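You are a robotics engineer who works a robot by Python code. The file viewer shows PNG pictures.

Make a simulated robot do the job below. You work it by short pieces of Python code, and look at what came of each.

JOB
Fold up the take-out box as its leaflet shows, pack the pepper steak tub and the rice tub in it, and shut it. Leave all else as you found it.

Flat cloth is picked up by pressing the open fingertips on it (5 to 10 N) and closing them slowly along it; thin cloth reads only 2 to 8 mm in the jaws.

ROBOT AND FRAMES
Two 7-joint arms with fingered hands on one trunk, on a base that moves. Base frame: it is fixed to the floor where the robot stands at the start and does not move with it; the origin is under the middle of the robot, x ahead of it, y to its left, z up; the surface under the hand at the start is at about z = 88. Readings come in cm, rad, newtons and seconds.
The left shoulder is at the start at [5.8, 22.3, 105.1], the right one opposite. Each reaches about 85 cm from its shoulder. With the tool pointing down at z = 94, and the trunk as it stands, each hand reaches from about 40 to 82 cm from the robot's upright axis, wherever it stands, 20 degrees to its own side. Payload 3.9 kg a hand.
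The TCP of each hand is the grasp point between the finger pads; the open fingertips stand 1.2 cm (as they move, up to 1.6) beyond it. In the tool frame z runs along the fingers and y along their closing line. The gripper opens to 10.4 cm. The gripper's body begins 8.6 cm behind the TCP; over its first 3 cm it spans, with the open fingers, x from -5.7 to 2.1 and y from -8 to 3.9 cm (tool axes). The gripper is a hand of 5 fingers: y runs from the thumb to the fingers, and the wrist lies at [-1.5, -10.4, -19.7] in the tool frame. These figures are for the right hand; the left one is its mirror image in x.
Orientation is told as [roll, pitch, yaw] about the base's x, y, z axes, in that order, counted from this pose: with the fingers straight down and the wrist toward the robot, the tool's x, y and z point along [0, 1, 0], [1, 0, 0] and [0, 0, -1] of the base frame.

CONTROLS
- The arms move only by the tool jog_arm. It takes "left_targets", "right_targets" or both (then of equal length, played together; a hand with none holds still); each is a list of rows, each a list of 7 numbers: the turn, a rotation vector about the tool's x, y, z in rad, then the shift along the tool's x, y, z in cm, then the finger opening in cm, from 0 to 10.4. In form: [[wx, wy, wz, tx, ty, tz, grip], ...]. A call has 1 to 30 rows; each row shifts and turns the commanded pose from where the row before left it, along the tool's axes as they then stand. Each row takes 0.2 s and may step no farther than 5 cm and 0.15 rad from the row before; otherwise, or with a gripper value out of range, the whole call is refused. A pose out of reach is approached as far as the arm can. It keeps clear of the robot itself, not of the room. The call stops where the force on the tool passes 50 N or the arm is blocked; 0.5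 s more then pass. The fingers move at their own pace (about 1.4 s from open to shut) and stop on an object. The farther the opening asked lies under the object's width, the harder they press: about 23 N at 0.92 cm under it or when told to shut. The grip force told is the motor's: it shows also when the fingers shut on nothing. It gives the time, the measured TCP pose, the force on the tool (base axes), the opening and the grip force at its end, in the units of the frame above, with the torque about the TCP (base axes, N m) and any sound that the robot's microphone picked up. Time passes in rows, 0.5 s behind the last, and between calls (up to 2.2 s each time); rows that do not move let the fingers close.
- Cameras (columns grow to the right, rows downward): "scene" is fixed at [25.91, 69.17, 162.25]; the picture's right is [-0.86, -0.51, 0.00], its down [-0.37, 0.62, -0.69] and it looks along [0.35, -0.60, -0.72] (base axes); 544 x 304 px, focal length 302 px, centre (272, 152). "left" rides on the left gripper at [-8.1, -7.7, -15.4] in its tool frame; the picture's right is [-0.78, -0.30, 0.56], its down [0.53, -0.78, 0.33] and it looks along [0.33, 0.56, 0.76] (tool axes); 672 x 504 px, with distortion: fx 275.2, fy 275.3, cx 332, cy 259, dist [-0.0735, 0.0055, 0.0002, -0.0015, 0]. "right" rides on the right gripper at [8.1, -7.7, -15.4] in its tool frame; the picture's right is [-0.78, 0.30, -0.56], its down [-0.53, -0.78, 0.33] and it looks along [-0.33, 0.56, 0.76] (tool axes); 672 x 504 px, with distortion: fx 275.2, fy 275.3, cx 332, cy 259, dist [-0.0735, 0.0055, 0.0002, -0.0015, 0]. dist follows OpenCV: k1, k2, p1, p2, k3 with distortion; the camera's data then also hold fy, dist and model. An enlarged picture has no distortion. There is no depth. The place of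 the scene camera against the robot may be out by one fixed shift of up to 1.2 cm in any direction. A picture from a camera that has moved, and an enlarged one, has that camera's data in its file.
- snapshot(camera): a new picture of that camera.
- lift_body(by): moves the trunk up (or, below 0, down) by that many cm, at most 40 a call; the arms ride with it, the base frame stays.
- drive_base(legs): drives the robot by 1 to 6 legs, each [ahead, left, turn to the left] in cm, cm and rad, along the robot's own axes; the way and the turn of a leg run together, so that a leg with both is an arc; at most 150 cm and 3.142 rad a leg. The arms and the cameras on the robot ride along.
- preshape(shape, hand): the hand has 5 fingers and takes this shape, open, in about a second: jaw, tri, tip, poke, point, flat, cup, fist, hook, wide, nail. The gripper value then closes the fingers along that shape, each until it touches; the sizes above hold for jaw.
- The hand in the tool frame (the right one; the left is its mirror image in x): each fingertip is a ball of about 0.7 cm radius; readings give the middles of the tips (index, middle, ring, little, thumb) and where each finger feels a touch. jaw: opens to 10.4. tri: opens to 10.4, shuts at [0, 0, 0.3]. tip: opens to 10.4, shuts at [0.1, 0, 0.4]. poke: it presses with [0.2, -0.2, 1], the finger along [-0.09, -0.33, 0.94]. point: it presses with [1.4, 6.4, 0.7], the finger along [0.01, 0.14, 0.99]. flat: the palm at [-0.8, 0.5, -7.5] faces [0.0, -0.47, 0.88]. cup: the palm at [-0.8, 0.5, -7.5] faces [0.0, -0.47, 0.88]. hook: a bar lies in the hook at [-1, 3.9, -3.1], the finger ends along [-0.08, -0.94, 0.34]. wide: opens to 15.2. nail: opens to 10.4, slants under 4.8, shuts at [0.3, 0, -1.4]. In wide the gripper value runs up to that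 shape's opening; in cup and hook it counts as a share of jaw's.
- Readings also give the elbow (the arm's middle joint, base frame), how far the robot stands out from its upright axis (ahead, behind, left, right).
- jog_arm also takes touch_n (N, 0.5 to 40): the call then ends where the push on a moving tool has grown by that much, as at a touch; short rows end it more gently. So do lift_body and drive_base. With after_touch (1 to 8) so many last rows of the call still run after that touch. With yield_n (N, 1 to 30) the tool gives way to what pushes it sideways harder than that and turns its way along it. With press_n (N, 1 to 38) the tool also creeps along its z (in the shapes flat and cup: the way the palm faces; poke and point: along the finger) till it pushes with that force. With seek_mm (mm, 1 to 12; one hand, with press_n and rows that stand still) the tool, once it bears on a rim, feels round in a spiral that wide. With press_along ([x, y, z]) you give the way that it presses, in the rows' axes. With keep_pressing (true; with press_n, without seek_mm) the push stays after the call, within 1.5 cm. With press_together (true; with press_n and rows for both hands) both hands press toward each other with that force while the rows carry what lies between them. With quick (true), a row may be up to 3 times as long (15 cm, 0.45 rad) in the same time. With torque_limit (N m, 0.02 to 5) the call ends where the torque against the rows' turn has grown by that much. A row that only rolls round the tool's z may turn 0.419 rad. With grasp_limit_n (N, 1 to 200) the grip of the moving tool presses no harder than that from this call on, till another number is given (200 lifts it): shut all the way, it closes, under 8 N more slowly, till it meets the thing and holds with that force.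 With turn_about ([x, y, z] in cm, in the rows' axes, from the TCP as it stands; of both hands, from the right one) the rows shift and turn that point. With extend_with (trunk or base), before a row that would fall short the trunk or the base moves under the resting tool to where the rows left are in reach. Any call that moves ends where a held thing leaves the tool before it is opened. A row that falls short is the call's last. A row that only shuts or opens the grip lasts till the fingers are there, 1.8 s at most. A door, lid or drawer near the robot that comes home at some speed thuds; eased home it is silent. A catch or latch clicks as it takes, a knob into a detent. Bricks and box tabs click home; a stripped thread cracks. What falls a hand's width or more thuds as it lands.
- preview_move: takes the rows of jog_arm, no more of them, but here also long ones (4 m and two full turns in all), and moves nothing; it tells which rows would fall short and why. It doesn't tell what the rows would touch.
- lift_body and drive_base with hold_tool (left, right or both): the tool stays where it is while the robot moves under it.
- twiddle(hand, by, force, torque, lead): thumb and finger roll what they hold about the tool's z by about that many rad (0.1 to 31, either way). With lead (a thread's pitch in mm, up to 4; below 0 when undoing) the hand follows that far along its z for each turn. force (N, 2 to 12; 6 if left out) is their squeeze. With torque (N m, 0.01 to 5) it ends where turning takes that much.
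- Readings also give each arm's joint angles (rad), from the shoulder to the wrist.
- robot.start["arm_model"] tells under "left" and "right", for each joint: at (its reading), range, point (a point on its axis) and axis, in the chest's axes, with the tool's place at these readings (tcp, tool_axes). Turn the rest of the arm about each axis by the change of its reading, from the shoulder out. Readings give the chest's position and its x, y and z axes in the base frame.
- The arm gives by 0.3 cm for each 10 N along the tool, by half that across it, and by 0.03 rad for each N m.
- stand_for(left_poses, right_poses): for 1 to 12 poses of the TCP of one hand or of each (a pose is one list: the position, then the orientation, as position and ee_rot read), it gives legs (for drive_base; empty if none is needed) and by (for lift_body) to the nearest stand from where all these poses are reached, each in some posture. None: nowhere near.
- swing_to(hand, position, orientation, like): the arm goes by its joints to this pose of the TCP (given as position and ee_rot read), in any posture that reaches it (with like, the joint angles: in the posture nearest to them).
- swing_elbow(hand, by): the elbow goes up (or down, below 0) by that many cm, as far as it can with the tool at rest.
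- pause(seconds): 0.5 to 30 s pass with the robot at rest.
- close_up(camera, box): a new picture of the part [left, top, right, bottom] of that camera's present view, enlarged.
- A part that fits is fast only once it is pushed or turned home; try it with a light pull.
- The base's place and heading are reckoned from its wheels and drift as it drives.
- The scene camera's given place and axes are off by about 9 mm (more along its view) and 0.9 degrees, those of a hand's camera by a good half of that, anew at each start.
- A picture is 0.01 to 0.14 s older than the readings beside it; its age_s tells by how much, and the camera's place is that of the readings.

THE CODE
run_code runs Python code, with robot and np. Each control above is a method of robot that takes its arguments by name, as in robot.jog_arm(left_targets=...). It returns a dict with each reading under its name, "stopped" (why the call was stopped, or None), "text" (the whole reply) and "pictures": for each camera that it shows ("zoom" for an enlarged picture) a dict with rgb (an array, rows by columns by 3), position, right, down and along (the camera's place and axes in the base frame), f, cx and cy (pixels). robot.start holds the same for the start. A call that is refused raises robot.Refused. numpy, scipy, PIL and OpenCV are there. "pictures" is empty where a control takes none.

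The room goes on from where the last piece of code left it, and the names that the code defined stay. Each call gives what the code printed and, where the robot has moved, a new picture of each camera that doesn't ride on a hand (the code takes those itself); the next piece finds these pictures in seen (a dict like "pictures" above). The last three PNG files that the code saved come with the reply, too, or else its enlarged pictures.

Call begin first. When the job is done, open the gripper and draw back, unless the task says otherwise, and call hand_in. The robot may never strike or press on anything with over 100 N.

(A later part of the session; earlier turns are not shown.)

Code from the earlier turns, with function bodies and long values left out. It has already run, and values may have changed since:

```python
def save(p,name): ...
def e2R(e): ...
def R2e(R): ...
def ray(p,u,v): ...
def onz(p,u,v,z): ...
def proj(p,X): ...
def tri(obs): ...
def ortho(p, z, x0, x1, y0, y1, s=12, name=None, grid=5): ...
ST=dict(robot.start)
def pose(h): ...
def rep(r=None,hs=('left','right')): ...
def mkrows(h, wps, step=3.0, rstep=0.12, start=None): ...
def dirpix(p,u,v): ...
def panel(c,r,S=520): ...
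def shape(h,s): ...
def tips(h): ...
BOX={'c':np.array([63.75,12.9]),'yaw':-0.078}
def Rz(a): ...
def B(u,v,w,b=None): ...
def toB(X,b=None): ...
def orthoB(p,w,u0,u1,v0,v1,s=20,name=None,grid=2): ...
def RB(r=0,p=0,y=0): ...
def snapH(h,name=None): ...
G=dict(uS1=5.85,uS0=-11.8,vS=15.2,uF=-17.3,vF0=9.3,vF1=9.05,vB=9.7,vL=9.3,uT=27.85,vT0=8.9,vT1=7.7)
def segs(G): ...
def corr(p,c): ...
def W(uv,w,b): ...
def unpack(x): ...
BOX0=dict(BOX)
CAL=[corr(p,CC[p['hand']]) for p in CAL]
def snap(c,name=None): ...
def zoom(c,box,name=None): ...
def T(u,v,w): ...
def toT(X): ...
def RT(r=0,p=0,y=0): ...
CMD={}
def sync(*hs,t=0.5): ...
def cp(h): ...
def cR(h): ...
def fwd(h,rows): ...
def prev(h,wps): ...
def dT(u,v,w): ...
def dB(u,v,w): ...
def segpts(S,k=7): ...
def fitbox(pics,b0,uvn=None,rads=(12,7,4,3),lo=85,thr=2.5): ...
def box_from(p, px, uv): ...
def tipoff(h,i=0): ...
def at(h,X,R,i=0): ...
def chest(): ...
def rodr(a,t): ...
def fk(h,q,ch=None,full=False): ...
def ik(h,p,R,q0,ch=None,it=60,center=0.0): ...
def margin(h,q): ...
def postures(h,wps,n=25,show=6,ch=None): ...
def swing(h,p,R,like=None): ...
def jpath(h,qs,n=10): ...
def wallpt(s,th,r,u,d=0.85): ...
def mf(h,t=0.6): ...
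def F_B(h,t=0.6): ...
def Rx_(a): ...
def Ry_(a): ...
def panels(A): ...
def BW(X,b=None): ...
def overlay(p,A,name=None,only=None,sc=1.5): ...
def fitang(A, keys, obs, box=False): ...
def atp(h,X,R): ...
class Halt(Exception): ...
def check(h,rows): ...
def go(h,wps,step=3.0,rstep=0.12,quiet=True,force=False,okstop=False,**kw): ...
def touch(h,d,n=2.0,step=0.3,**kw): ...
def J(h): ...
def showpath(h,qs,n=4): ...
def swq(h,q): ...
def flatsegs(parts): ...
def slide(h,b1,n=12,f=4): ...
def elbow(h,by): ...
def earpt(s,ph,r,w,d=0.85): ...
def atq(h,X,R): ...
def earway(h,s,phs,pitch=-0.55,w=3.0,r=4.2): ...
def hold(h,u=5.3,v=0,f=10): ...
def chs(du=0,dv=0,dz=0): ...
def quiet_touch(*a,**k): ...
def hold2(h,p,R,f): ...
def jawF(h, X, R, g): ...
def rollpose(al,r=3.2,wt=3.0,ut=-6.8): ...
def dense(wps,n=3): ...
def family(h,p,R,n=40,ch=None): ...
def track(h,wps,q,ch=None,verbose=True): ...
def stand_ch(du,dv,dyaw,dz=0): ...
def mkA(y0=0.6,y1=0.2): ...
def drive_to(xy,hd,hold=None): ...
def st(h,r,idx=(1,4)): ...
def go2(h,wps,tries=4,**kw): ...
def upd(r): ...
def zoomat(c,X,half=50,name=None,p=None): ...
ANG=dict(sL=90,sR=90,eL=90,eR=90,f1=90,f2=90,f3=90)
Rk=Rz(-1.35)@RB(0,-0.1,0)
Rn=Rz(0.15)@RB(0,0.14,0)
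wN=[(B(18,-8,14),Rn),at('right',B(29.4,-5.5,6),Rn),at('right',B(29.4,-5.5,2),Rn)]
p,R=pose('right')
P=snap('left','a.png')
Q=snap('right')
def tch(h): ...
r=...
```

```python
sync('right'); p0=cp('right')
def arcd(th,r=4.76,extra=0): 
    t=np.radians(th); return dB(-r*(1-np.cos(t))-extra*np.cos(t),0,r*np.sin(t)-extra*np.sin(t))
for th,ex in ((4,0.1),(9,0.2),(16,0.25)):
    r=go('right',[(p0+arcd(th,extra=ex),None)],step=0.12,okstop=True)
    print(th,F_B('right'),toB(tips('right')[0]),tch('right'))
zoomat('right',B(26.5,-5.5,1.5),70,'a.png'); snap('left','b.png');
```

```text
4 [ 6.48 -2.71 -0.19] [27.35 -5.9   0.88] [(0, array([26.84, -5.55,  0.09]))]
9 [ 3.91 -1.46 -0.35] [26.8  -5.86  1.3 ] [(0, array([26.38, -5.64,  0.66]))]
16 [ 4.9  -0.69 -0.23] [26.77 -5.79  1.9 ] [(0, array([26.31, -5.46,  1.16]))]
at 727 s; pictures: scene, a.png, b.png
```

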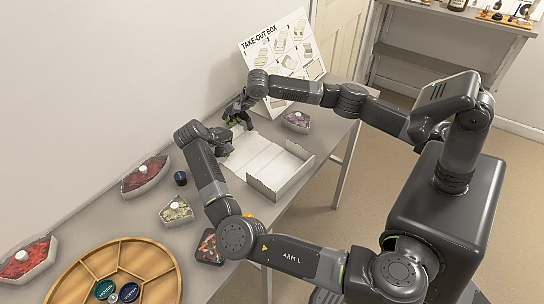

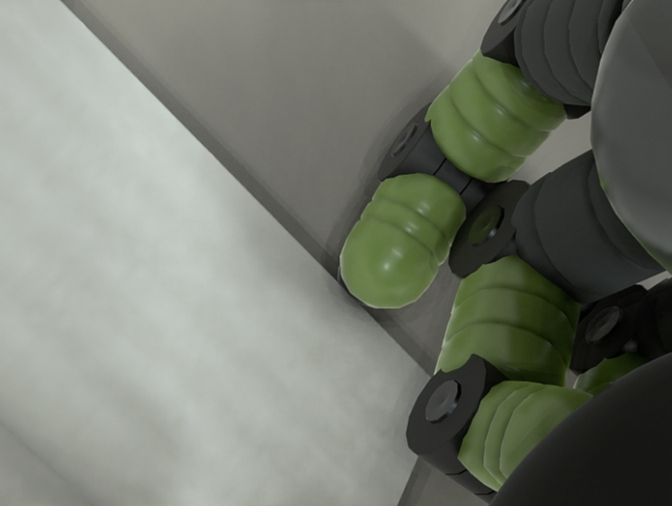

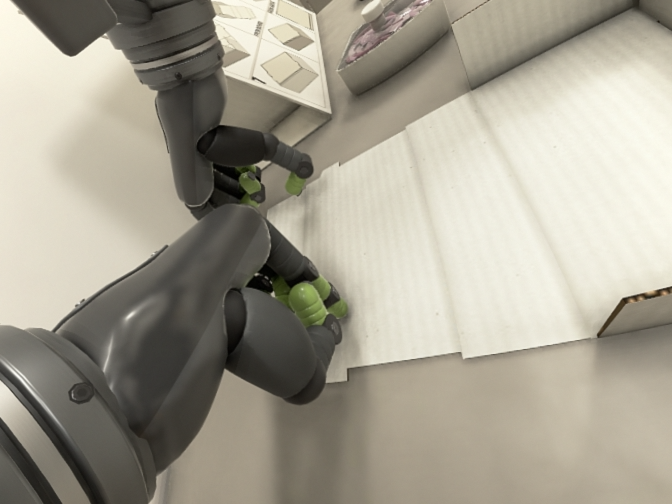

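```python
for th,ex in ((24,0.27),(32,0.3),(40,0.32),(48,0.35),(56,0.37),(65,0.4)):
    r=go('right',[(p0+arcd(th,extra=ex),None)],step=0.15,okstop=True)
    F=F_B('right'); print(th,F,toB(tips('right')[0]),tch('right'))
    if not tch('right') or np.linalg.norm(F)>14: break
snap('right','a.png'); snap('left','b.png');
```

```text
24 [ 5.09 -0.28 -0.13] [26.41 -6.03  2.42] [(0, array([25.93, -5.78,  1.6 ]))]
32 [0.08 0.03 0.31] [25.97 -5.92  3.11] []
at 731 s; pictures: scene, a.png, b.png
```

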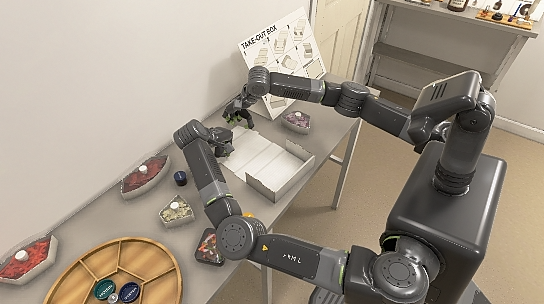

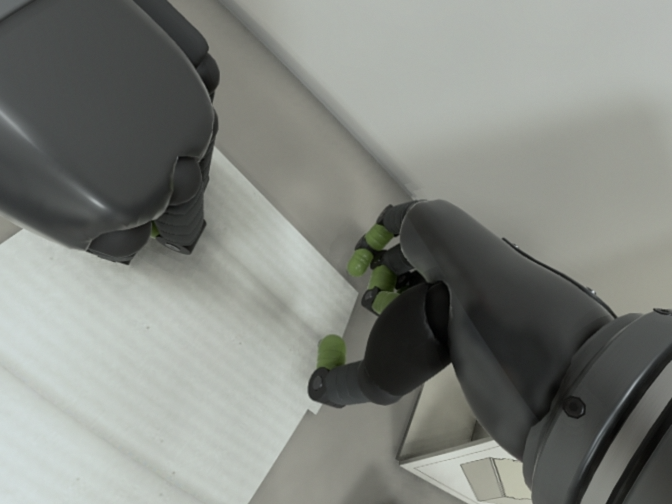

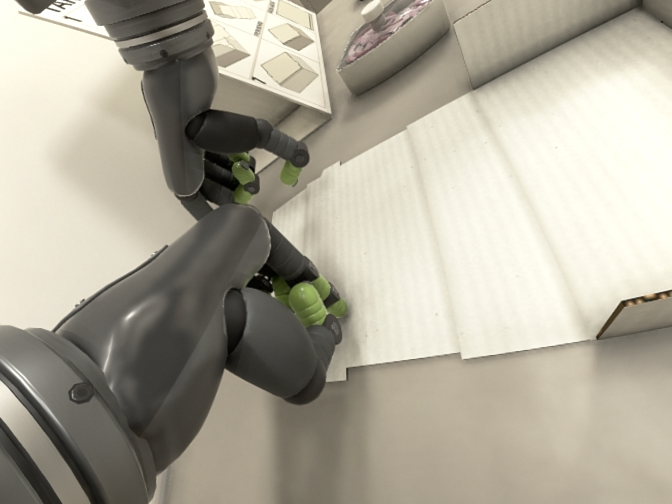

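```python
P=snap('left'); Q=snap('right')
b=box_from(P,[(462,358),(407,130),(347,368)],[(11.55,9.62),(11.55,-9.62),(18.4,9.28)])
def lidsegs():
    S=[]
    for s in (1,-1): S+=[((6.6,s*G['vB']),(11.2,s*G['vB']),(0,s)),((12.3,s*G['vL']),(18,s*G['vL']),(0,s))]
    S+=[((G['uT'],-7),(G['uT'],2),(1,0))]
    return segpts(S)
BOX.update(fitbox([P,Q],b,lidsegs(),rads=(10,6,3)))
overlay(P,ANG,'a.png',sc=1); overlay(Q,ANG,'b.png',sc=1); print(toB(tips('left')[0]),[toT(B(-6,s*9.7,0)) for s in (1,-1)])
```

```text
fit n=43 med=0.52  T(u,v)=[-10.57   0.82] dyaw=-0.089
[18.4   5.36  0.85] [array([-15.69,  11.01,   0.  ]), array([-17.41,  -8.31,   0.  ])]
at 731 s; pictures: a.png, b.png
```

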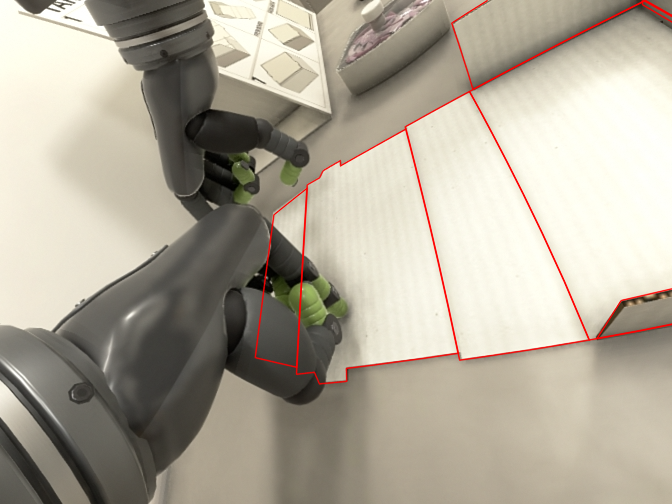

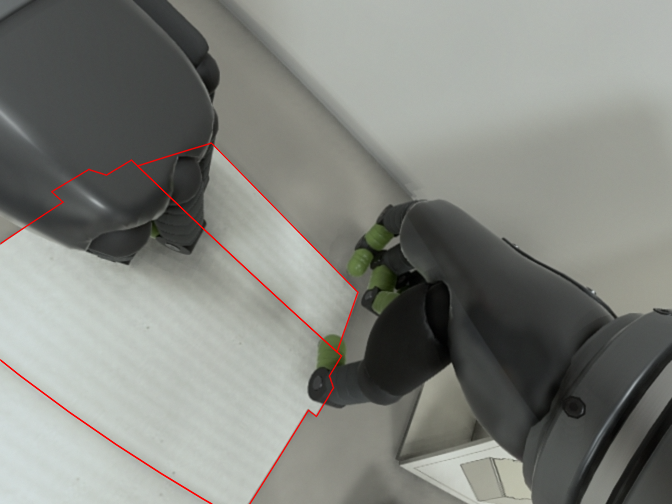

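```python
sync('left','right')
r=go('left',[(None,None,None,10)],press_n=28,keep_pressing=True); print(r['left_contact_force'])
Rn=Rz(0.08)@RB(0,0.16,0)
go('right',[at('right',B(28.9,-3.3,3),Rn),at('right',B(28.9,-3.3,1.6),Rn)],step=.8,touch_n=6); sync('right')
quiet_touch('right',[0,0,-1.4],n=2,step=0.15)
for d in (0.7,0.3,0.2,0.2,0.2,0.2):
    r=go('right',[(cp('right')+dB(-d,0,0),None,None,max(2,int(d/0.15))),(None,None,None,2)],press_n=2.5,okstop=True)
    F=np.array(r['right_mean force'])@Rz(BOX['yaw']); print(F,toB(tips('right')[0]),tch('right'))
    if F[0]>6: break
p0=cp('right')
r=go('right',[(p0+arcd(th,extra=ex),None,None,1) for th,ex in ((5,.2),(13,.3),(23,.35),(34,.4),(46,.4),(58,.4),(70,.4))],okstop=True)
print(F_B('right'),toB(tips('right')[0]),tch('right'))
snap('right','a.png'); snap('left','b.png');
```

```text
[-5.4, 1.8, 28.9]
[0.83 0.14 2.53] [28.29 -3.26  0.72] [(0, array([27.98, -2.83,  0.1 ]))]
[1.12 0.45 3.29] [28.08 -3.15  0.76] [(0, array([27.75, -2.88,  0.08]))]
[ 1.35 -0.26  1.65] [27.88 -3.23  0.86] [(0, array([27.44, -2.99,  0.17]))]
[2.57 0.29 1.63] [27.78 -3.14  0.67] [(0, array([27.35, -3.2 ,  0.09]))]
[ 5.58 -0.09  2.72] [27.77 -3.32  0.64] [(0, array([27.28, -3.42,  0.16]))]
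[9.18 0.08 1.44] [27.6  -3.32  0.92] [(0, array([27.16, -3.59,  0.21]))]
[0.99 0.1  1.55] [23.94 -3.22  4.79] [(0, array([23.48, -3.2 ,  4.46]))]
at 749 s; pictures: scene, a.png, b.png
```

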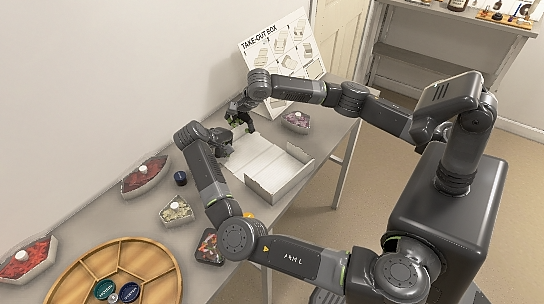

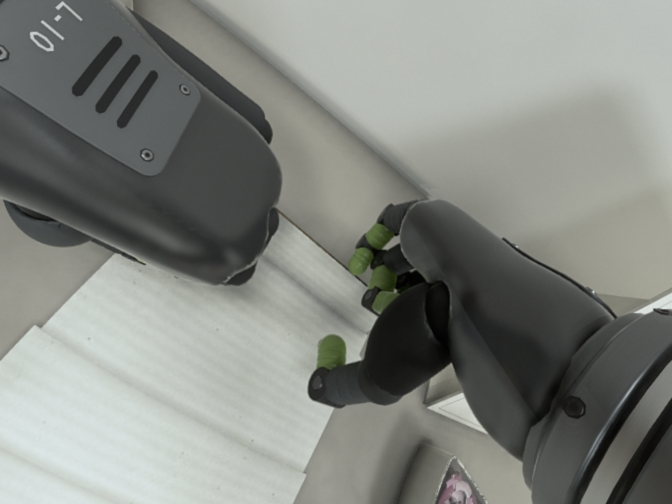

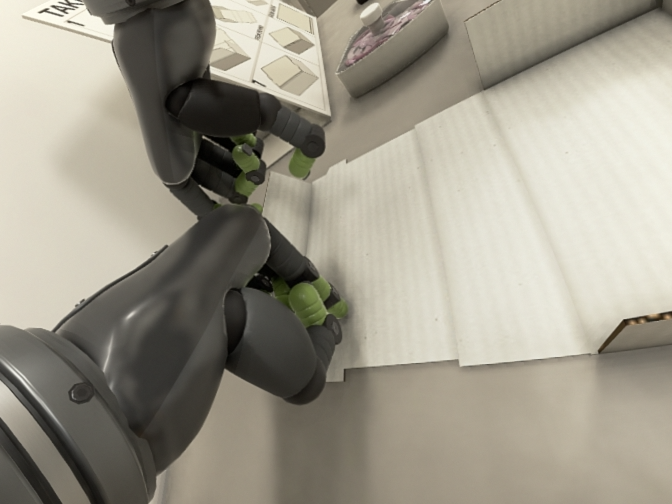

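```python
sync('right')
go('right',[(cp('right')+dB(1.0,0,0.8),None),(cp('right')+dB(3,-1,4),None)],step=.5)
sync('left'); go('left',[(cp('left')+[0,0,2.5],None)],step=.5); go('left',[(cp('left')+dB(-3,0,3),None)],step=1); sync('left','right')
P=snap('left','a.png'); Q=snap('right','b.png')
def lidsegs():
    S=[]
    for s in (1,-1): S+=[((6.6,s*G['vB']),(11.2,s*G['vB']),(0,s)),((12.3,s*G['vL']),(18,s*G['vL']),(0,s)),((11.55,s*9.35),(11.55,s*9.55),(1,0))]
    return segpts(S)
```

```text
at 758 s; pictures: scene, a.png, b.png
```

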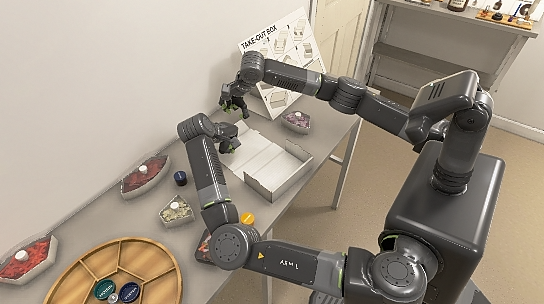

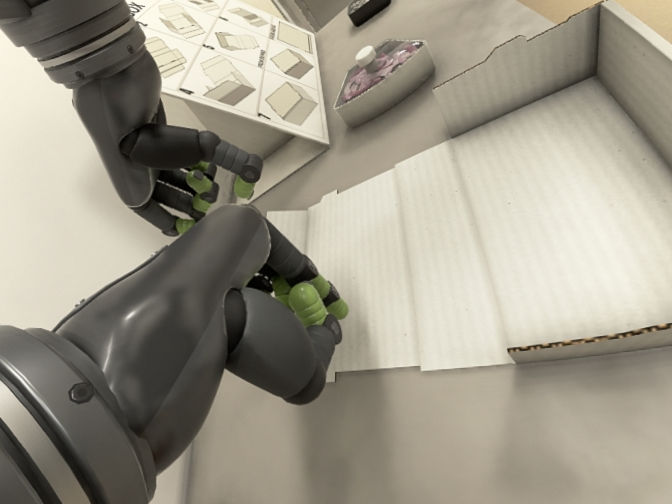

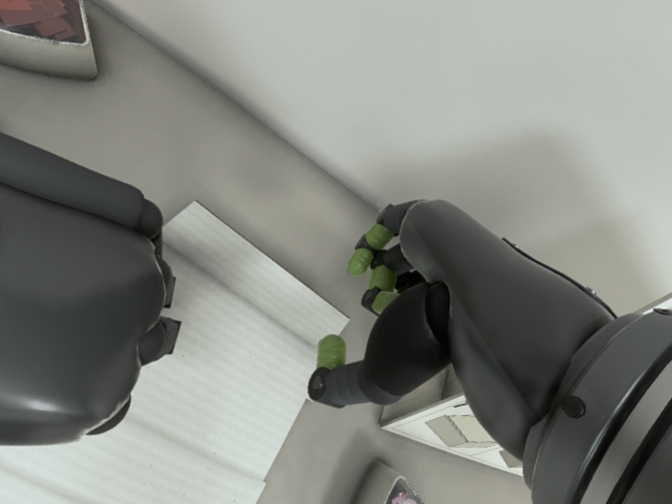

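```python
ANG['b3']=35
fitang(ANG,['b3'],[(P,'b1',1,421,371),(P,'b1',2,395,165),(P,'b2',2,335,373),(P,'base',3,598,77),(P,'b3',2,267,212),(Q,'b3',1,195,201),(Q,'b3',2,349,319),(Q,'b1',2,267,482)],box=True)
overlay(P,ANG,'a.png',sc=1); overlay(Q,ANG,'b.png',sc=1); print([toT(B(-6,s*9.7,0)) for s in (1,-1)])
```

```text
{'b3': 53.5} res [-2. -1. -2. -0.  0.  9.  2. -7. -1. -1.  1.  0.  2.  0.  1.  0.] (array([-10.32,   0.97]), np.float64(-0.123))
[array([-15.09,  11.33,   0.  ]), array([-17.46,  -7.92,   0.  ])]
at 758 s; pictures: a.png, b.png
```

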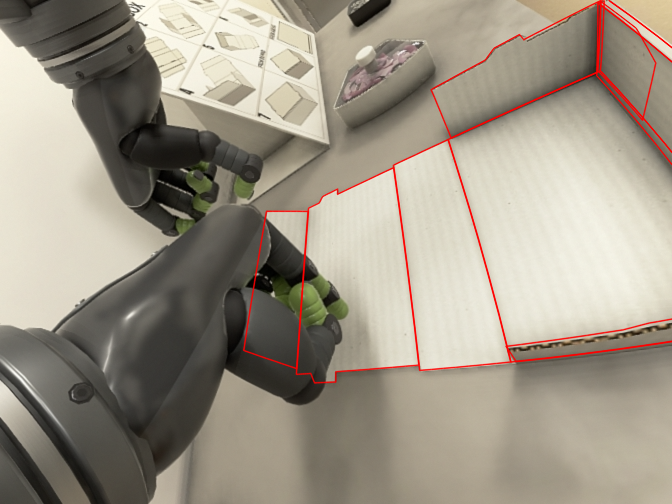

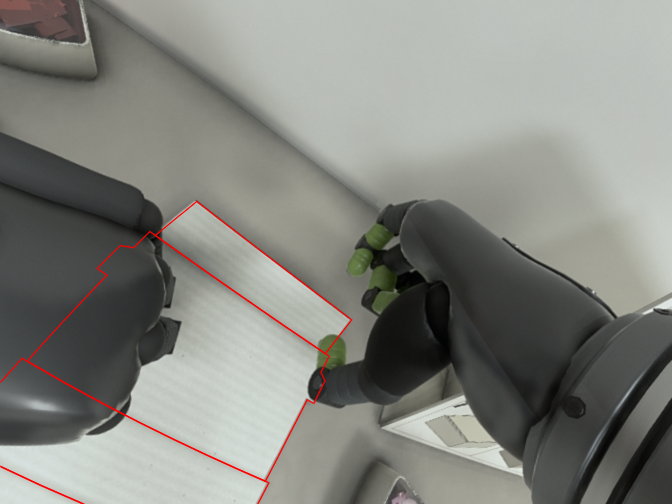

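```python
Rk=Rz(-1.35)@RB(0,-0.1,0)
go('left',[atp('left',B(15.2,5,2.0),Rk)],step=1); sync('left')
quiet_touch('left',[0,0,-1.6],n=2,step=0.2)
r=go('left',[(None,None,None,12)],press_n=22,keep_pressing=True)
go('right',[(cp('right')+dB(0,-1,2),None)]); shape('right','jaw'); go('right',[(None,None,4,5)]); sync('right')
Rj=RB(0,0.05,0)
go('right',[jawF('right',B(27.6,-4.5,8),Rj,4),jawF('right',B(27.6,-4.5,2.7),Rj,4)],step=1,touch_n=6); sync('right')
for X in ((26.2,2.7),(24.6,3.5),(23.35,3.65),(22.35,3.7)):
    r=go('right',[jawF('right',B(X[0],-4.5,X[1]),Rj,4)],step=.3,okstop=True); print(F_B('right'),toB(tips('right')[1]),tch('right'))
P=snap('left'); overlay(P,dict(ANG,b3=108),'a.png',sc=1)
go('right',[jawF('right',B(25.5,-4.5,3.9),Rj,4),jawF('right',B(26,-4.5,8),Rj,4)],step=.6); sync('right')
P=snap('left'); Q=snap('right'); overlay(P,dict(ANG,b3=78),'b.png',sc=1); overlay(Q,dict(ANG,b3=78),'c.png',sc=1);
```

```text
[-0.09 -0.13 -0.03] [26.34 -4.48  2.57] []
[ 0.44  0.08 -0.4 ] [24.63 -4.34  3.48] [(2, array([24.  , -6.04,  4.13]))]
[ 1.64 -0.18  0.49] [23.26 -4.39  3.74] [(0, array([22.7 , -2.64,  3.82])), (1, array([22.68, -4.35,  3.78]))]
[ 1.75  0.5  -0.24] [22.46 -4.53  3.73] [(0, array([21.89, -2.83,  3.61])), (1, array([21.87, -4.5 ,  3.72]))]
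at 786 s; pictures: scene, a.png, b.png, c.png
```

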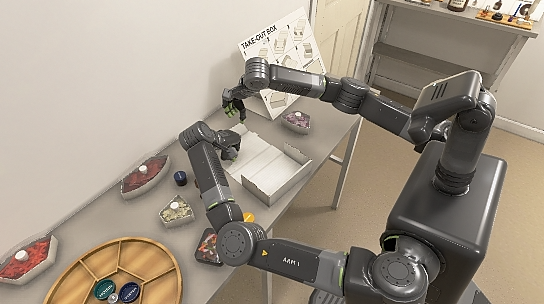

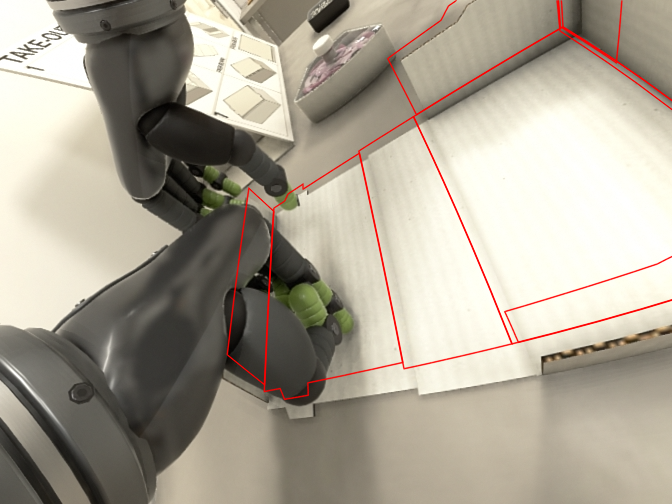

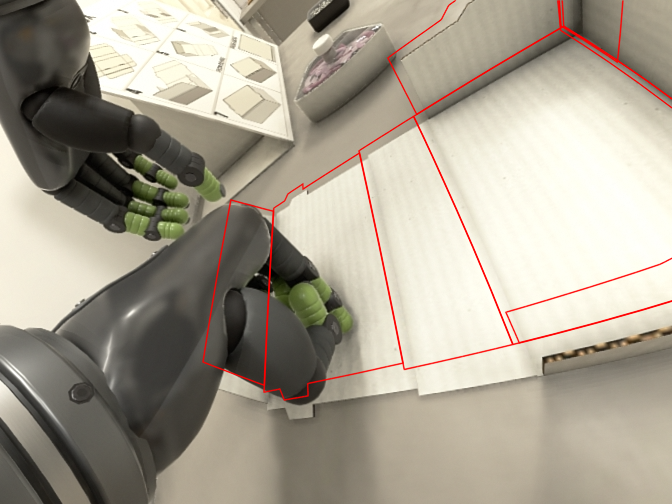

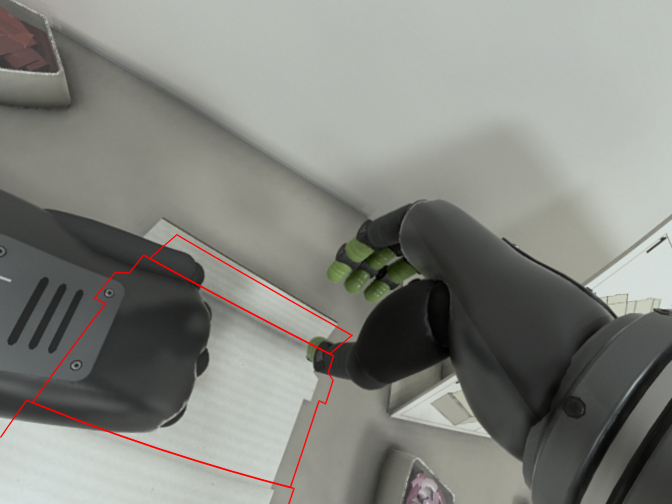

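```python
ANG['b3']=75
fitang(ANG,['b3'],[(P,'b1',1,420,395),(P,'b1',2,364,156),(P,'b2',2,314,403),(P,'base',3,571,38),(Q,'b3',1,163,218),(Q,'b3',2,337,323),(Q,'b1',2,274,485)],box=True)
overlay(P,ANG,'a.png',sc=1); overlay(Q,ANG,'b.png',sc=1); print([toT(B(-6,s*9.7,0)) for s in (1,-1)])
```

```text
{'b3': 66.9} res [-5. -5. -2.  1. -1. 13.  3. -9. -1.  1.  3. -2.  6.  3.] (array([-10.49,   2.04]), np.float64(-0.112))
[array([-15.37,  12.35,   0.  ]), array([-17.54,  -6.93,   0.  ])]
at 786 s; pictures: a.png, b.png
```

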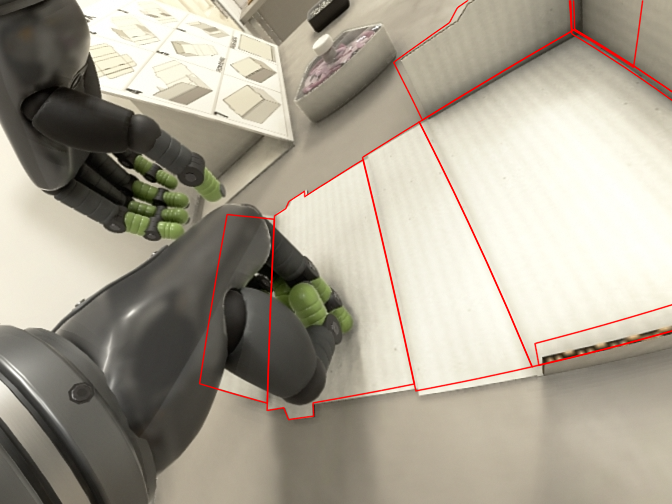

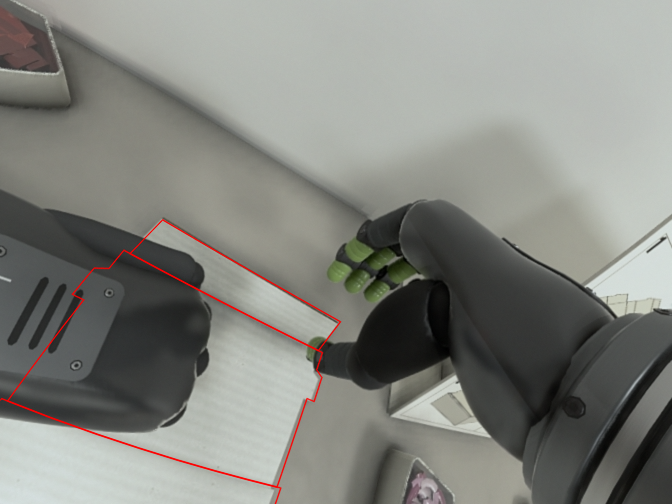

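```python
Rj=RB(0,0.05,0)
go('right',[jawF('right',B(26.3,-5,8),Rj,4),jawF('right',B(26.3,-5,3.3),Rj,4)],step=1,touch_n=6); sync('right')
for X in ((23.35,3.65),(22.35,3.7),(21.65,3.65)):
    r=go('right',[jawF('right',B(X[0],-5,X[1]),Rj,4)],step=.3,okstop=True); print(F_B('right'),toB(tips('right')[1]),tch('right'))
go('right',[jawF('right',B(25,-5,3.9),Rj,4),jawF('right',B(25.5,-5,8.5),Rj,4)],step=.6); sync('right','left')
go('left',[(cp('left')+[0,0,1.5],None)],step=.3); go('left',[(cp('left')+dB(-3,2,9),None)],step=1.5); sync('left')
P=snap('left'); Q=snap('right'); overlay(P,dict(ANG,b3=80),'b.png',sc=1); overlay(Q,dict(ANG,b3=80),'c.png',sc=1);
```

```text
[1.23 0.1  0.32] [23.27 -5.    3.61] [(0, array([22.69, -3.3 ,  3.67]))]
[ 1.67 -0.34 -0.37] [22.45 -5.02  3.94] [(0, array([21.84, -3.37,  3.77])), (1, array([21.82, -5.11,  3.66]))]
[ 1.76 -0.22 -0.08] [21.8  -4.84  3.6 ] [(0, array([21.21, -3.14,  3.3 ])), (1, array([21.31, -4.9 ,  3.31]))]
at 803 s; pictures: scene, b.png, c.png
```

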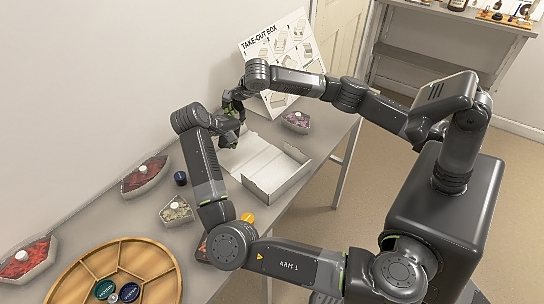

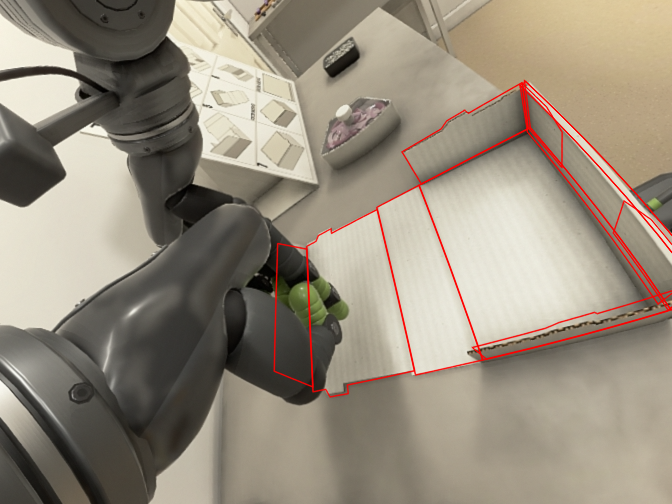

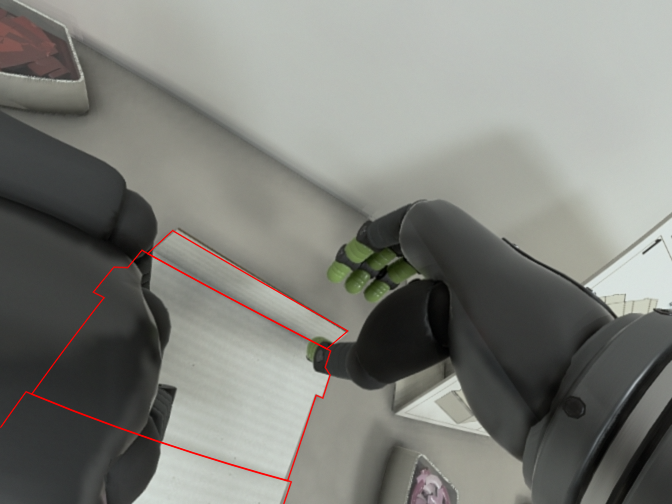

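```python
ANG['b3']=79
go('left',[(B(2,12,14),Rz(-1.4)@RB(0,-0.1,0))],step=2); shape('left','jaw'); go('left',[(None,None,4,5)]); sync('left')
P=snap('left'); Q=snap('right')
Rw=Rz(-np.pi/2)@RB(0,-0.15,0)
go('left',[(B(-2.3,9.6,9),Rw,4)],step=1.5); sync('left')
P=snap('left'); overlay(P,ANG,'a.png'); print(J('left'))
```

```text
[ 1.36  0.69 -0.68  1.75  1.91 -1.62 -0.63]
at 811 s; pictures: scene, a.png
```

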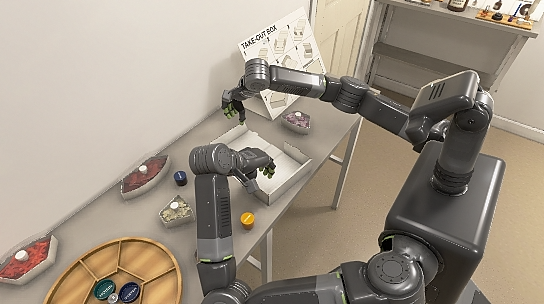

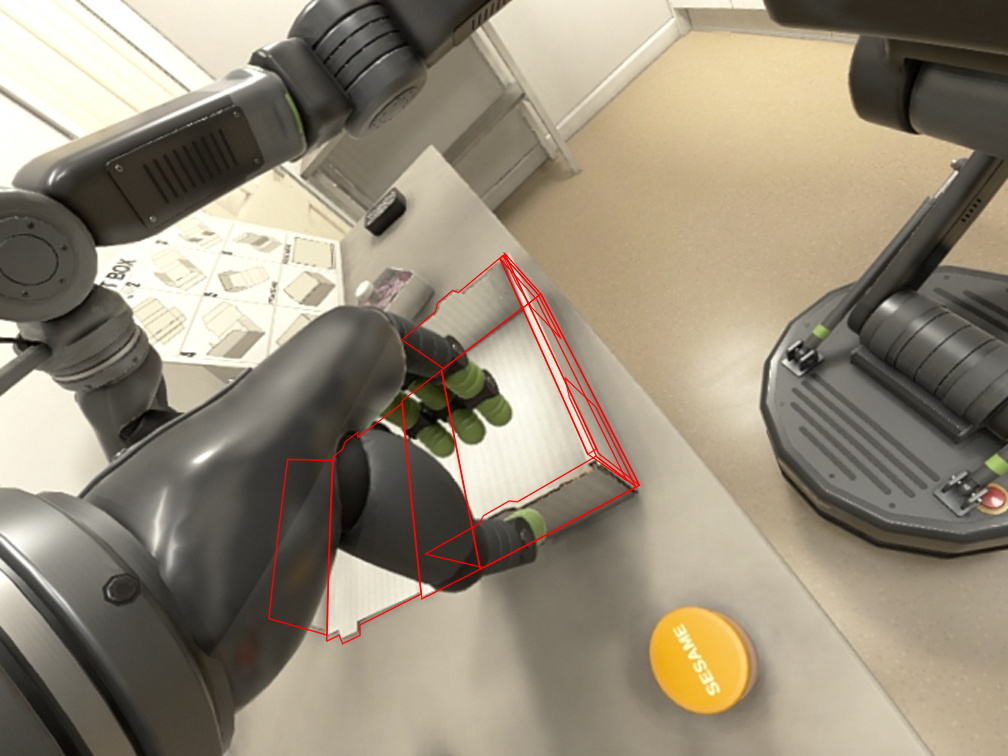

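```python
go('left',[(B(-2.3,9.75,2.9),Rw,4)],step=1,touch_n=5)
r=go('left',[(None,None,0,9)],grasp_limit_n=8,okstop=True); st('left',r); sync('left')
def carry(h,b1,n=14,**kw):
    p,R=CMD[h]; Rd=Rz(b1['yaw']-BOX['yaw']); p1=B(0,0,0,b1)+Rd@(p-B(0,0,0))
    r=go(h,[(p1,Rd@R,None,n),(None,None,None,2)],**kw); BOX.update(b1); return r
r=carry('left',{'c':T(-9.3,0,0)[:2],'yaw':BOX0['yaw']},touch_n=8); st('left',r)
P=snap('left'); Q=snap('right')
overlay(P,ANG,'a.png'); overlay(Q,ANG,'b.png');
```

```text
[ 0.29 -0.34  0.92] [array([-1.34,  9.25,  2.45]), array([-2.41, 10.74,  2.29])] 0.0 8.1 [[-0.7, -0.15, 0.41], None, [2.83, -0.37, -0.03], [4.3, -0.27, -1.34], [0.01, -0.44, 0.41]] [ 1.23  0.74 -0.72  1.79  1.85 -1.53 -0.73]
[ 0.1   0.05 -0.31] [array([-1.29,  9.17,  2.49]), array([-2.34, 10.47,  2.46])] 0.0 8.3 [[-0.57, 0.0, 0.35], [0.98, -0.18, 0.26], [2.65, -0.29, 0.01], [4.35, -0.33, -1.21], [0.01, -0.29, 0.4]] [ 1.23  0.72 -0.74  1.85  1.76 -1.45 -0.57]
at 822 s; pictures: scene, a.png, b.png
```

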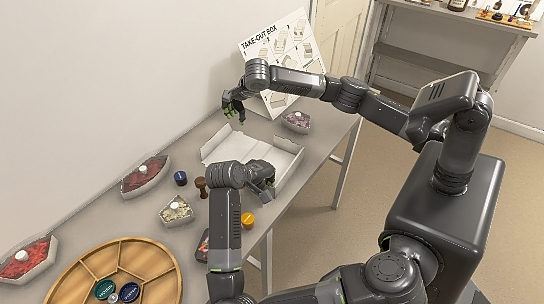

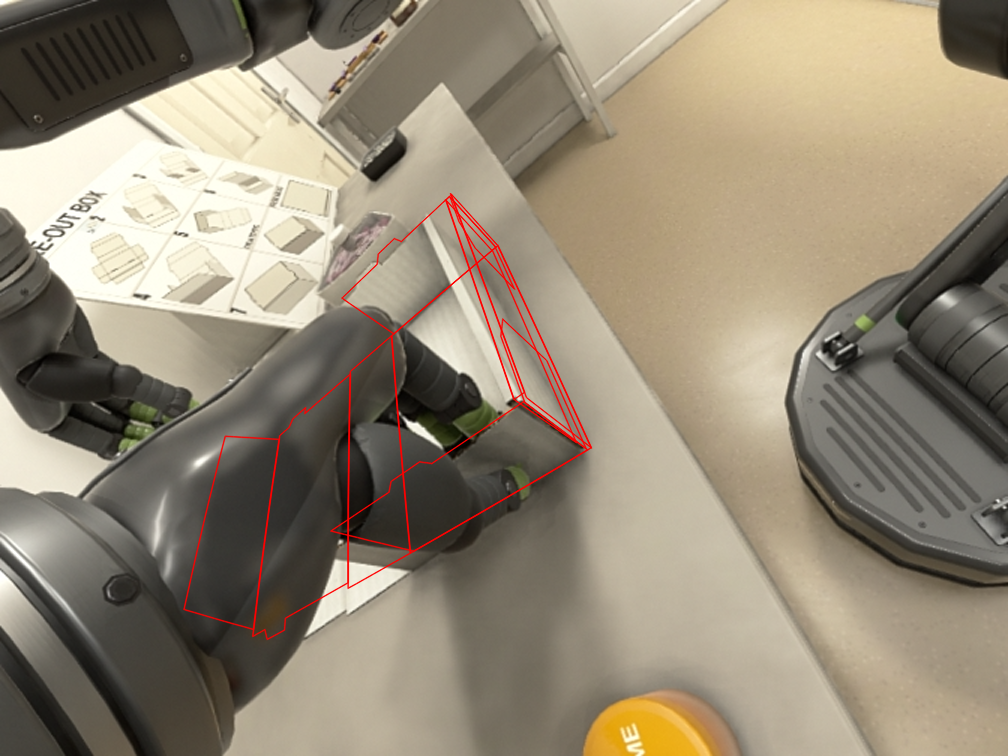

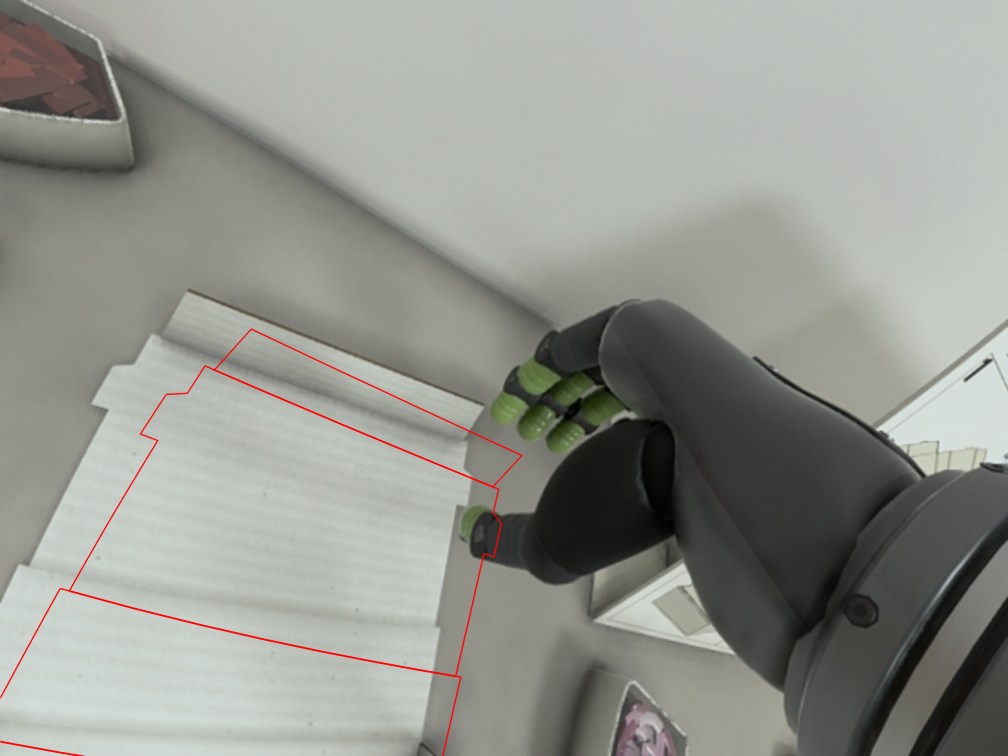

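```python
k=1/1.5
fitang(ANG,['b3'],[(Q,'b1',1,19*k,565*k),(Q,'b1',2,439*k,628*k),(Q,'b2',2,92*k,404*k),(Q,'b3',1,187*k,292*k),(Q,'b3',2,481*k,404*k),(P,'b1',1,349*k,615*k),(P,'f1',0,588*k,449*k)],box=True)
r=carry('left',{'c':T(-9.3,0,0)[:2],'yaw':BOX0['yaw']},touch_n=8); st('left',r)
P=snap('left'); Q=snap('right')
BOX.update(fitbox([P,Q],BOX,lidsegs(),rads=(14,8,4)))
overlay(P,ANG,'a.png',sc=1); overlay(Q,ANG,'b.png',sc=1);
```

```text
{'b3': 80.7} res [-1.  1.  3.  0. -3.  3.  0. -1.  4.  1. -3.  3. -3.  1.] (array([-7.97,  0.59]), np.float64(0.102))
[ 0.    0.2  -0.18] [array([-1.82,  8.81,  2.56]), array([-2.74, 10.2 ,  2.53])] 0.0 7.8 [[-0.59, 0.02, 0.36], [1.01, -0.22, 0.23], [2.71, -0.34, 0.02], [4.16, -0.34, -1.31], [0.15, -0.25, 0.26]] [ 1.24  0.69 -0.74  1.82  1.8  -1.5  -0.66]
fit n=47 med=0.24  T(u,v)=[-9.1   0.17] dyaw=0.008
at 826 s; pictures: scene, a.png, b.png
```

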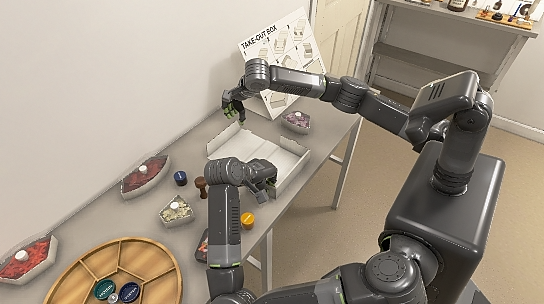

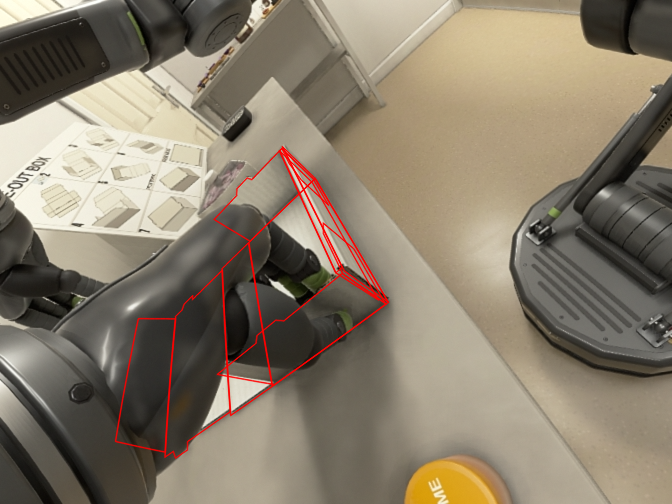

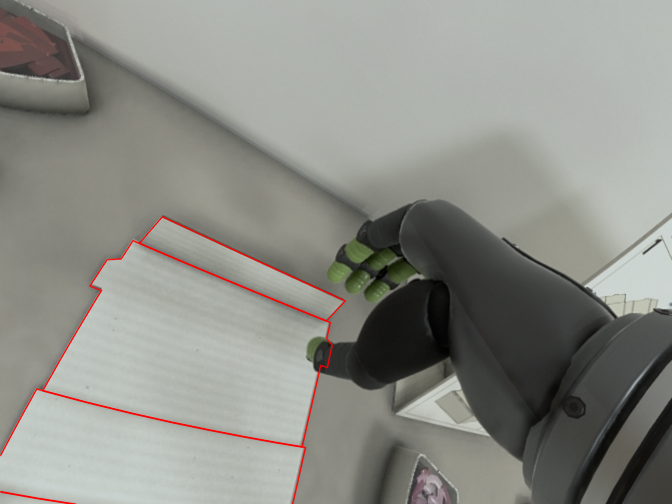

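```python
go('left',[(cp('left')+[0,0,-0.15],None,0,4)],grasp_limit_n=15,okstop=True); print(F_B('left'))
Rj=RB(0,0.0,0.1); VV=-2.5; gg=7
pts=[(23.4,1.9),(23.1,3.4),(22.5,5.4),(21.1,6.9),(17.7,10.9),(13.4,13.3),(8.4,14.6),(4.3,14.6)]
wH=[jawF('right',B(u,VV,w),Rj,gg) for u,w in pts]
pre=[jawF('right',B(26,VV,9),Rj,gg),jawF('right',B(25.6,VV,1.9),Rj,gg)]
print(check('right',mkrows('right',pre+wH,start=CMD['right'])))
```

```text
[-0.22 -0.21  0.16]
(True, 'every row is in reach\nright fingertips at the last pose, as now bent (base frame): [[57.3, 12.2, 102.6], [57.3, 10.5, 102.6], [57.4, 8.8, 102.9], [57.6, 7.3, 104.2], [51.8, 11.5, 102.7]]')
at 827 s; pictures: scene
```

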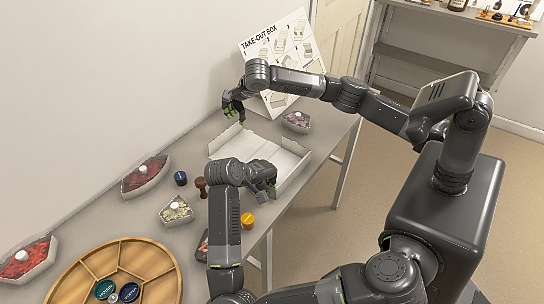

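```python
go('left',[(cp('left')+[0,0,-0.15],None,0,2)],okstop=True); print(F_B('left'))
go('right',pre,step=1,touch_n=6); sync('right')
for w in wH[:4]:
    r=go('right',[w],step=.3,okstop=True); print(F_B('right'),toB(tips('right')[1]),tch('right'))
P=snap('left','a.png'); Q=snap('right'); overlay(Q,dict(ANG,b1=20,b2=13),'b.png',sc=1);
```

```text
[-0.59 -0.53  2.32]
[ 0.44 -0.15  0.01] [23.48 -2.67  1.89] []
[ 0.41 -0.15 -0.06] [23.31 -2.82  3.25] []
[ 0.5  -0.17 -0.07] [22.57 -2.66  5.33] [(0, array([21.75, -0.91,  5.25]))]
[ 1.77 -0.83  0.29] [21.33 -2.67  6.96] [(0, array([20.64, -0.89,  6.61]))]
at 845 s; pictures: scene, a.png, b.png
```

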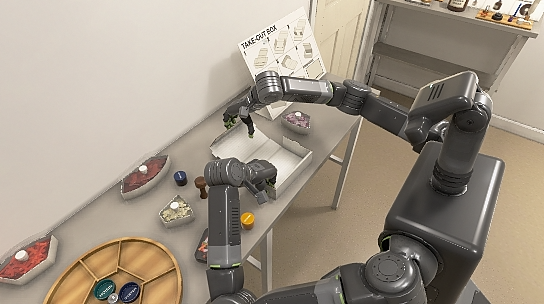

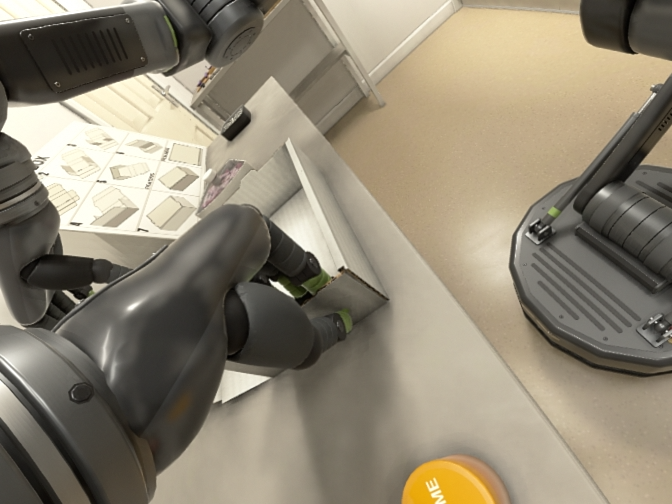

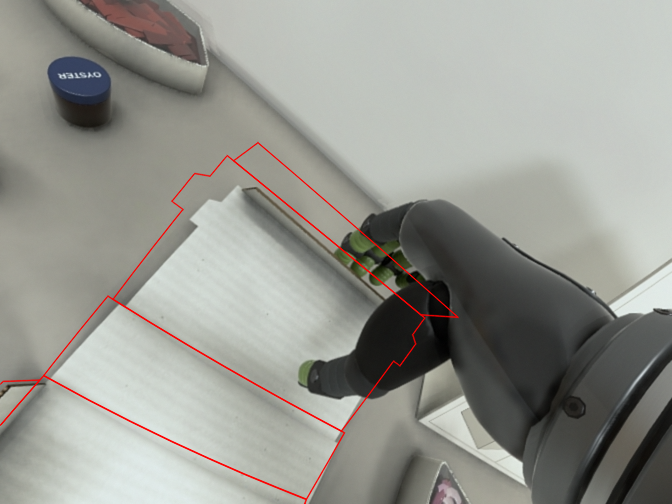

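```python
A_=dict(ANG,b1=12,b2=8,b3=95)
fitang(A_,['b1','b2','b3'],[(Q,'b2',5,237,186),(Q,'b2',2,190,220),(Q,'b3',1,256,189),(Q,'b1',1,117,304),(Q,'b1',2,337,440),(P,'f1',0,388,299),(P,'f1',2,288,139)],box=True)
overlay(Q,A_,'a.png'); print(panels(A_)['b2'][5],panels(A_)['b3'][1],toB(tips('right')[1]))
```

```text
{'b1': 7.4, 'b2': 11.6, 'b3': 99.9} res [-1.  0. -3.  1. -0. -0.  3.  0.  2.  2.  0.  2. -1.  0.] (array([-9.64, -0.03]), np.float64(-0.032))
[22.    9.28  4.43] [19.7   7.6   8.59] [21.96 -1.6   6.96]
at 845 s; pictures: a.png
```

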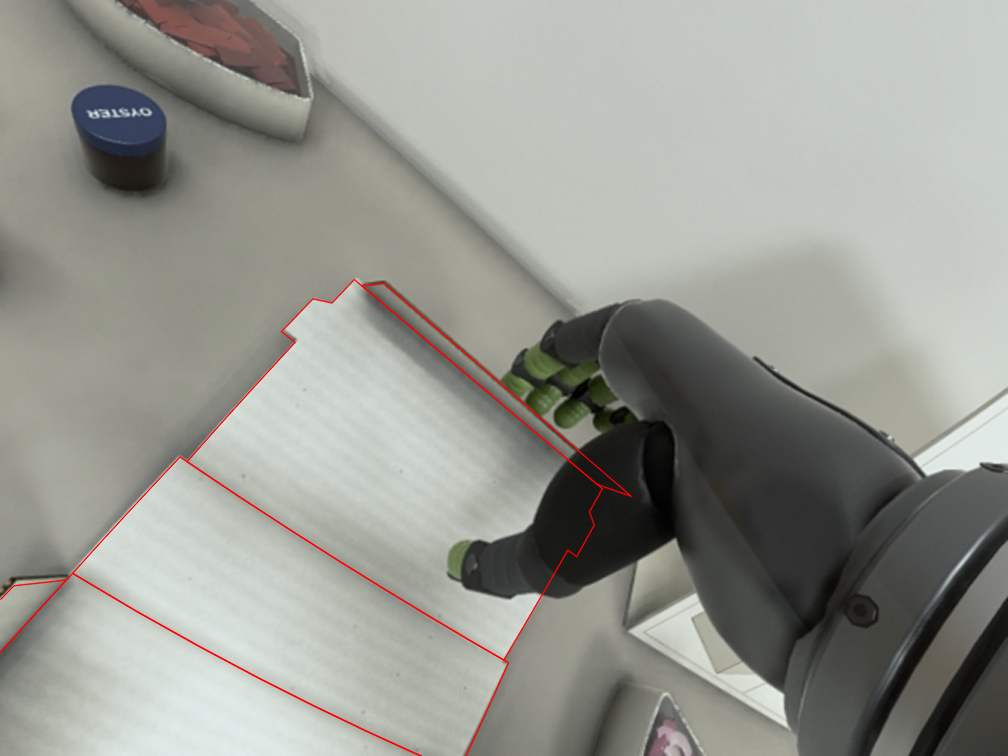

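```python
def dvec(a): a=np.radians(a); return np.array([np.cos(a),np.sin(a)])
def crs(a,b): return a[0]*b[1]-a[1]*b[0]
def chain(b1,Fr,r0=2.6,t0=119):
    b2,b3=12,95; H1=np.array([6.05,.1])
    for it in range(60):
        H2=H1+5.5*dvec(b1); H3=H2+11.1*dvec(b1+b2); t=b1+b2+b3
        r=r0-0.75*np.radians(t-t0); C=H3+r*dvec(t); e=(C-H1)/np.linalg.norm(C-H1); n=np.array([-e[1],e[0]])
        Wt=[(0.037,(H1+H2)/2),(0.072,(H2+H3)/2),(0.028,H3+2.4*dvec(t))]
        M1=9*min(1,b1/33)+sum(w*(c[0]-H1[0]) for w,c in Wt)
        F=-Fr*e+n*M1/np.linalg.norm(C-H1)
        M2=crs(C-H2,F)-sum(w*(c[0]-H2[0]) for w,c in Wt[1:]); M3=crs(C-H3,F)
        b2+=.5*(M2/9*33-b2); b3+=.5*(80+M3/8.3*30-b3)
    N=dvec(t-90); off=np.degrees(np.arccos(-F@N/np.linalg.norm(F)))
    return C+0.8*N,b2,b3,off
for b1,Fr in ((7.4,1.8),(15,1.6),(25,1.4),(33,1.3),(45,1.3),(60,1.3),(75,1.3),(88,1.3)):
    print(b1,*[np.round(x,1) for x in chain(b1,Fr)])
```

```text
7.4 [20.7  8.4] 19.6 96.4 10.4
15 [18.8 11. ] 25.2 93.7 15.1
25 [15.5 13.6] 32.6 90.9 23.0
33 [12.4 15.1] 39.1 89.2 30.3
45 [ 9.4 16.1] 38.6 88.6 29.4
60 [ 5.5 16.5] 38.0 87.8 28.3
75 [ 1.6 15.9] 37.2 87.1 27.1
88 [-1.7 14.7] 36.5 86.4 26.0
at 845 s; pictures: none, as the robot has not moved
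```

```python
sync('right'); t0=toB(tips('right')[1]); off=cp('right')-tips('right')[1]
rad=np.hypot(t0[0]-6.05,t0[2]-.1); print(rad)
for a,dr in ((32,-.1),(42,-.15),(52,-.2),(62,-.1),(74,-.03),(86,0),(98,0),(108,0)):
    rad+=dr; c=np.array([6.05,.1])+rad*dvec(a)
    r=go('right',[(B(c[0],t0[1],c[1])+off,None)],step=.5,okstop=True); F=F_B('right',1.0); Fr=F[[0,2]]@dvec(a)
    print(a,round(rad,2),F,round(Fr,2),tch('right'),ST['left_mean force'])
    if not tch('right') and abs(Fr)<0.4: break
    if Fr>2.2: rad+=0.12
    if Fr<0.9: rad-=0.15
P=snap('left','a.png'); Q=snap('right','b.png')
```

```text
17.310363931742543
32 17.21 [ 0.13 -0.48  0.07] 0.15 [] [-0.35, -0.01, 1.35]
at 848 s; pictures: scene, a.png, b.png
```

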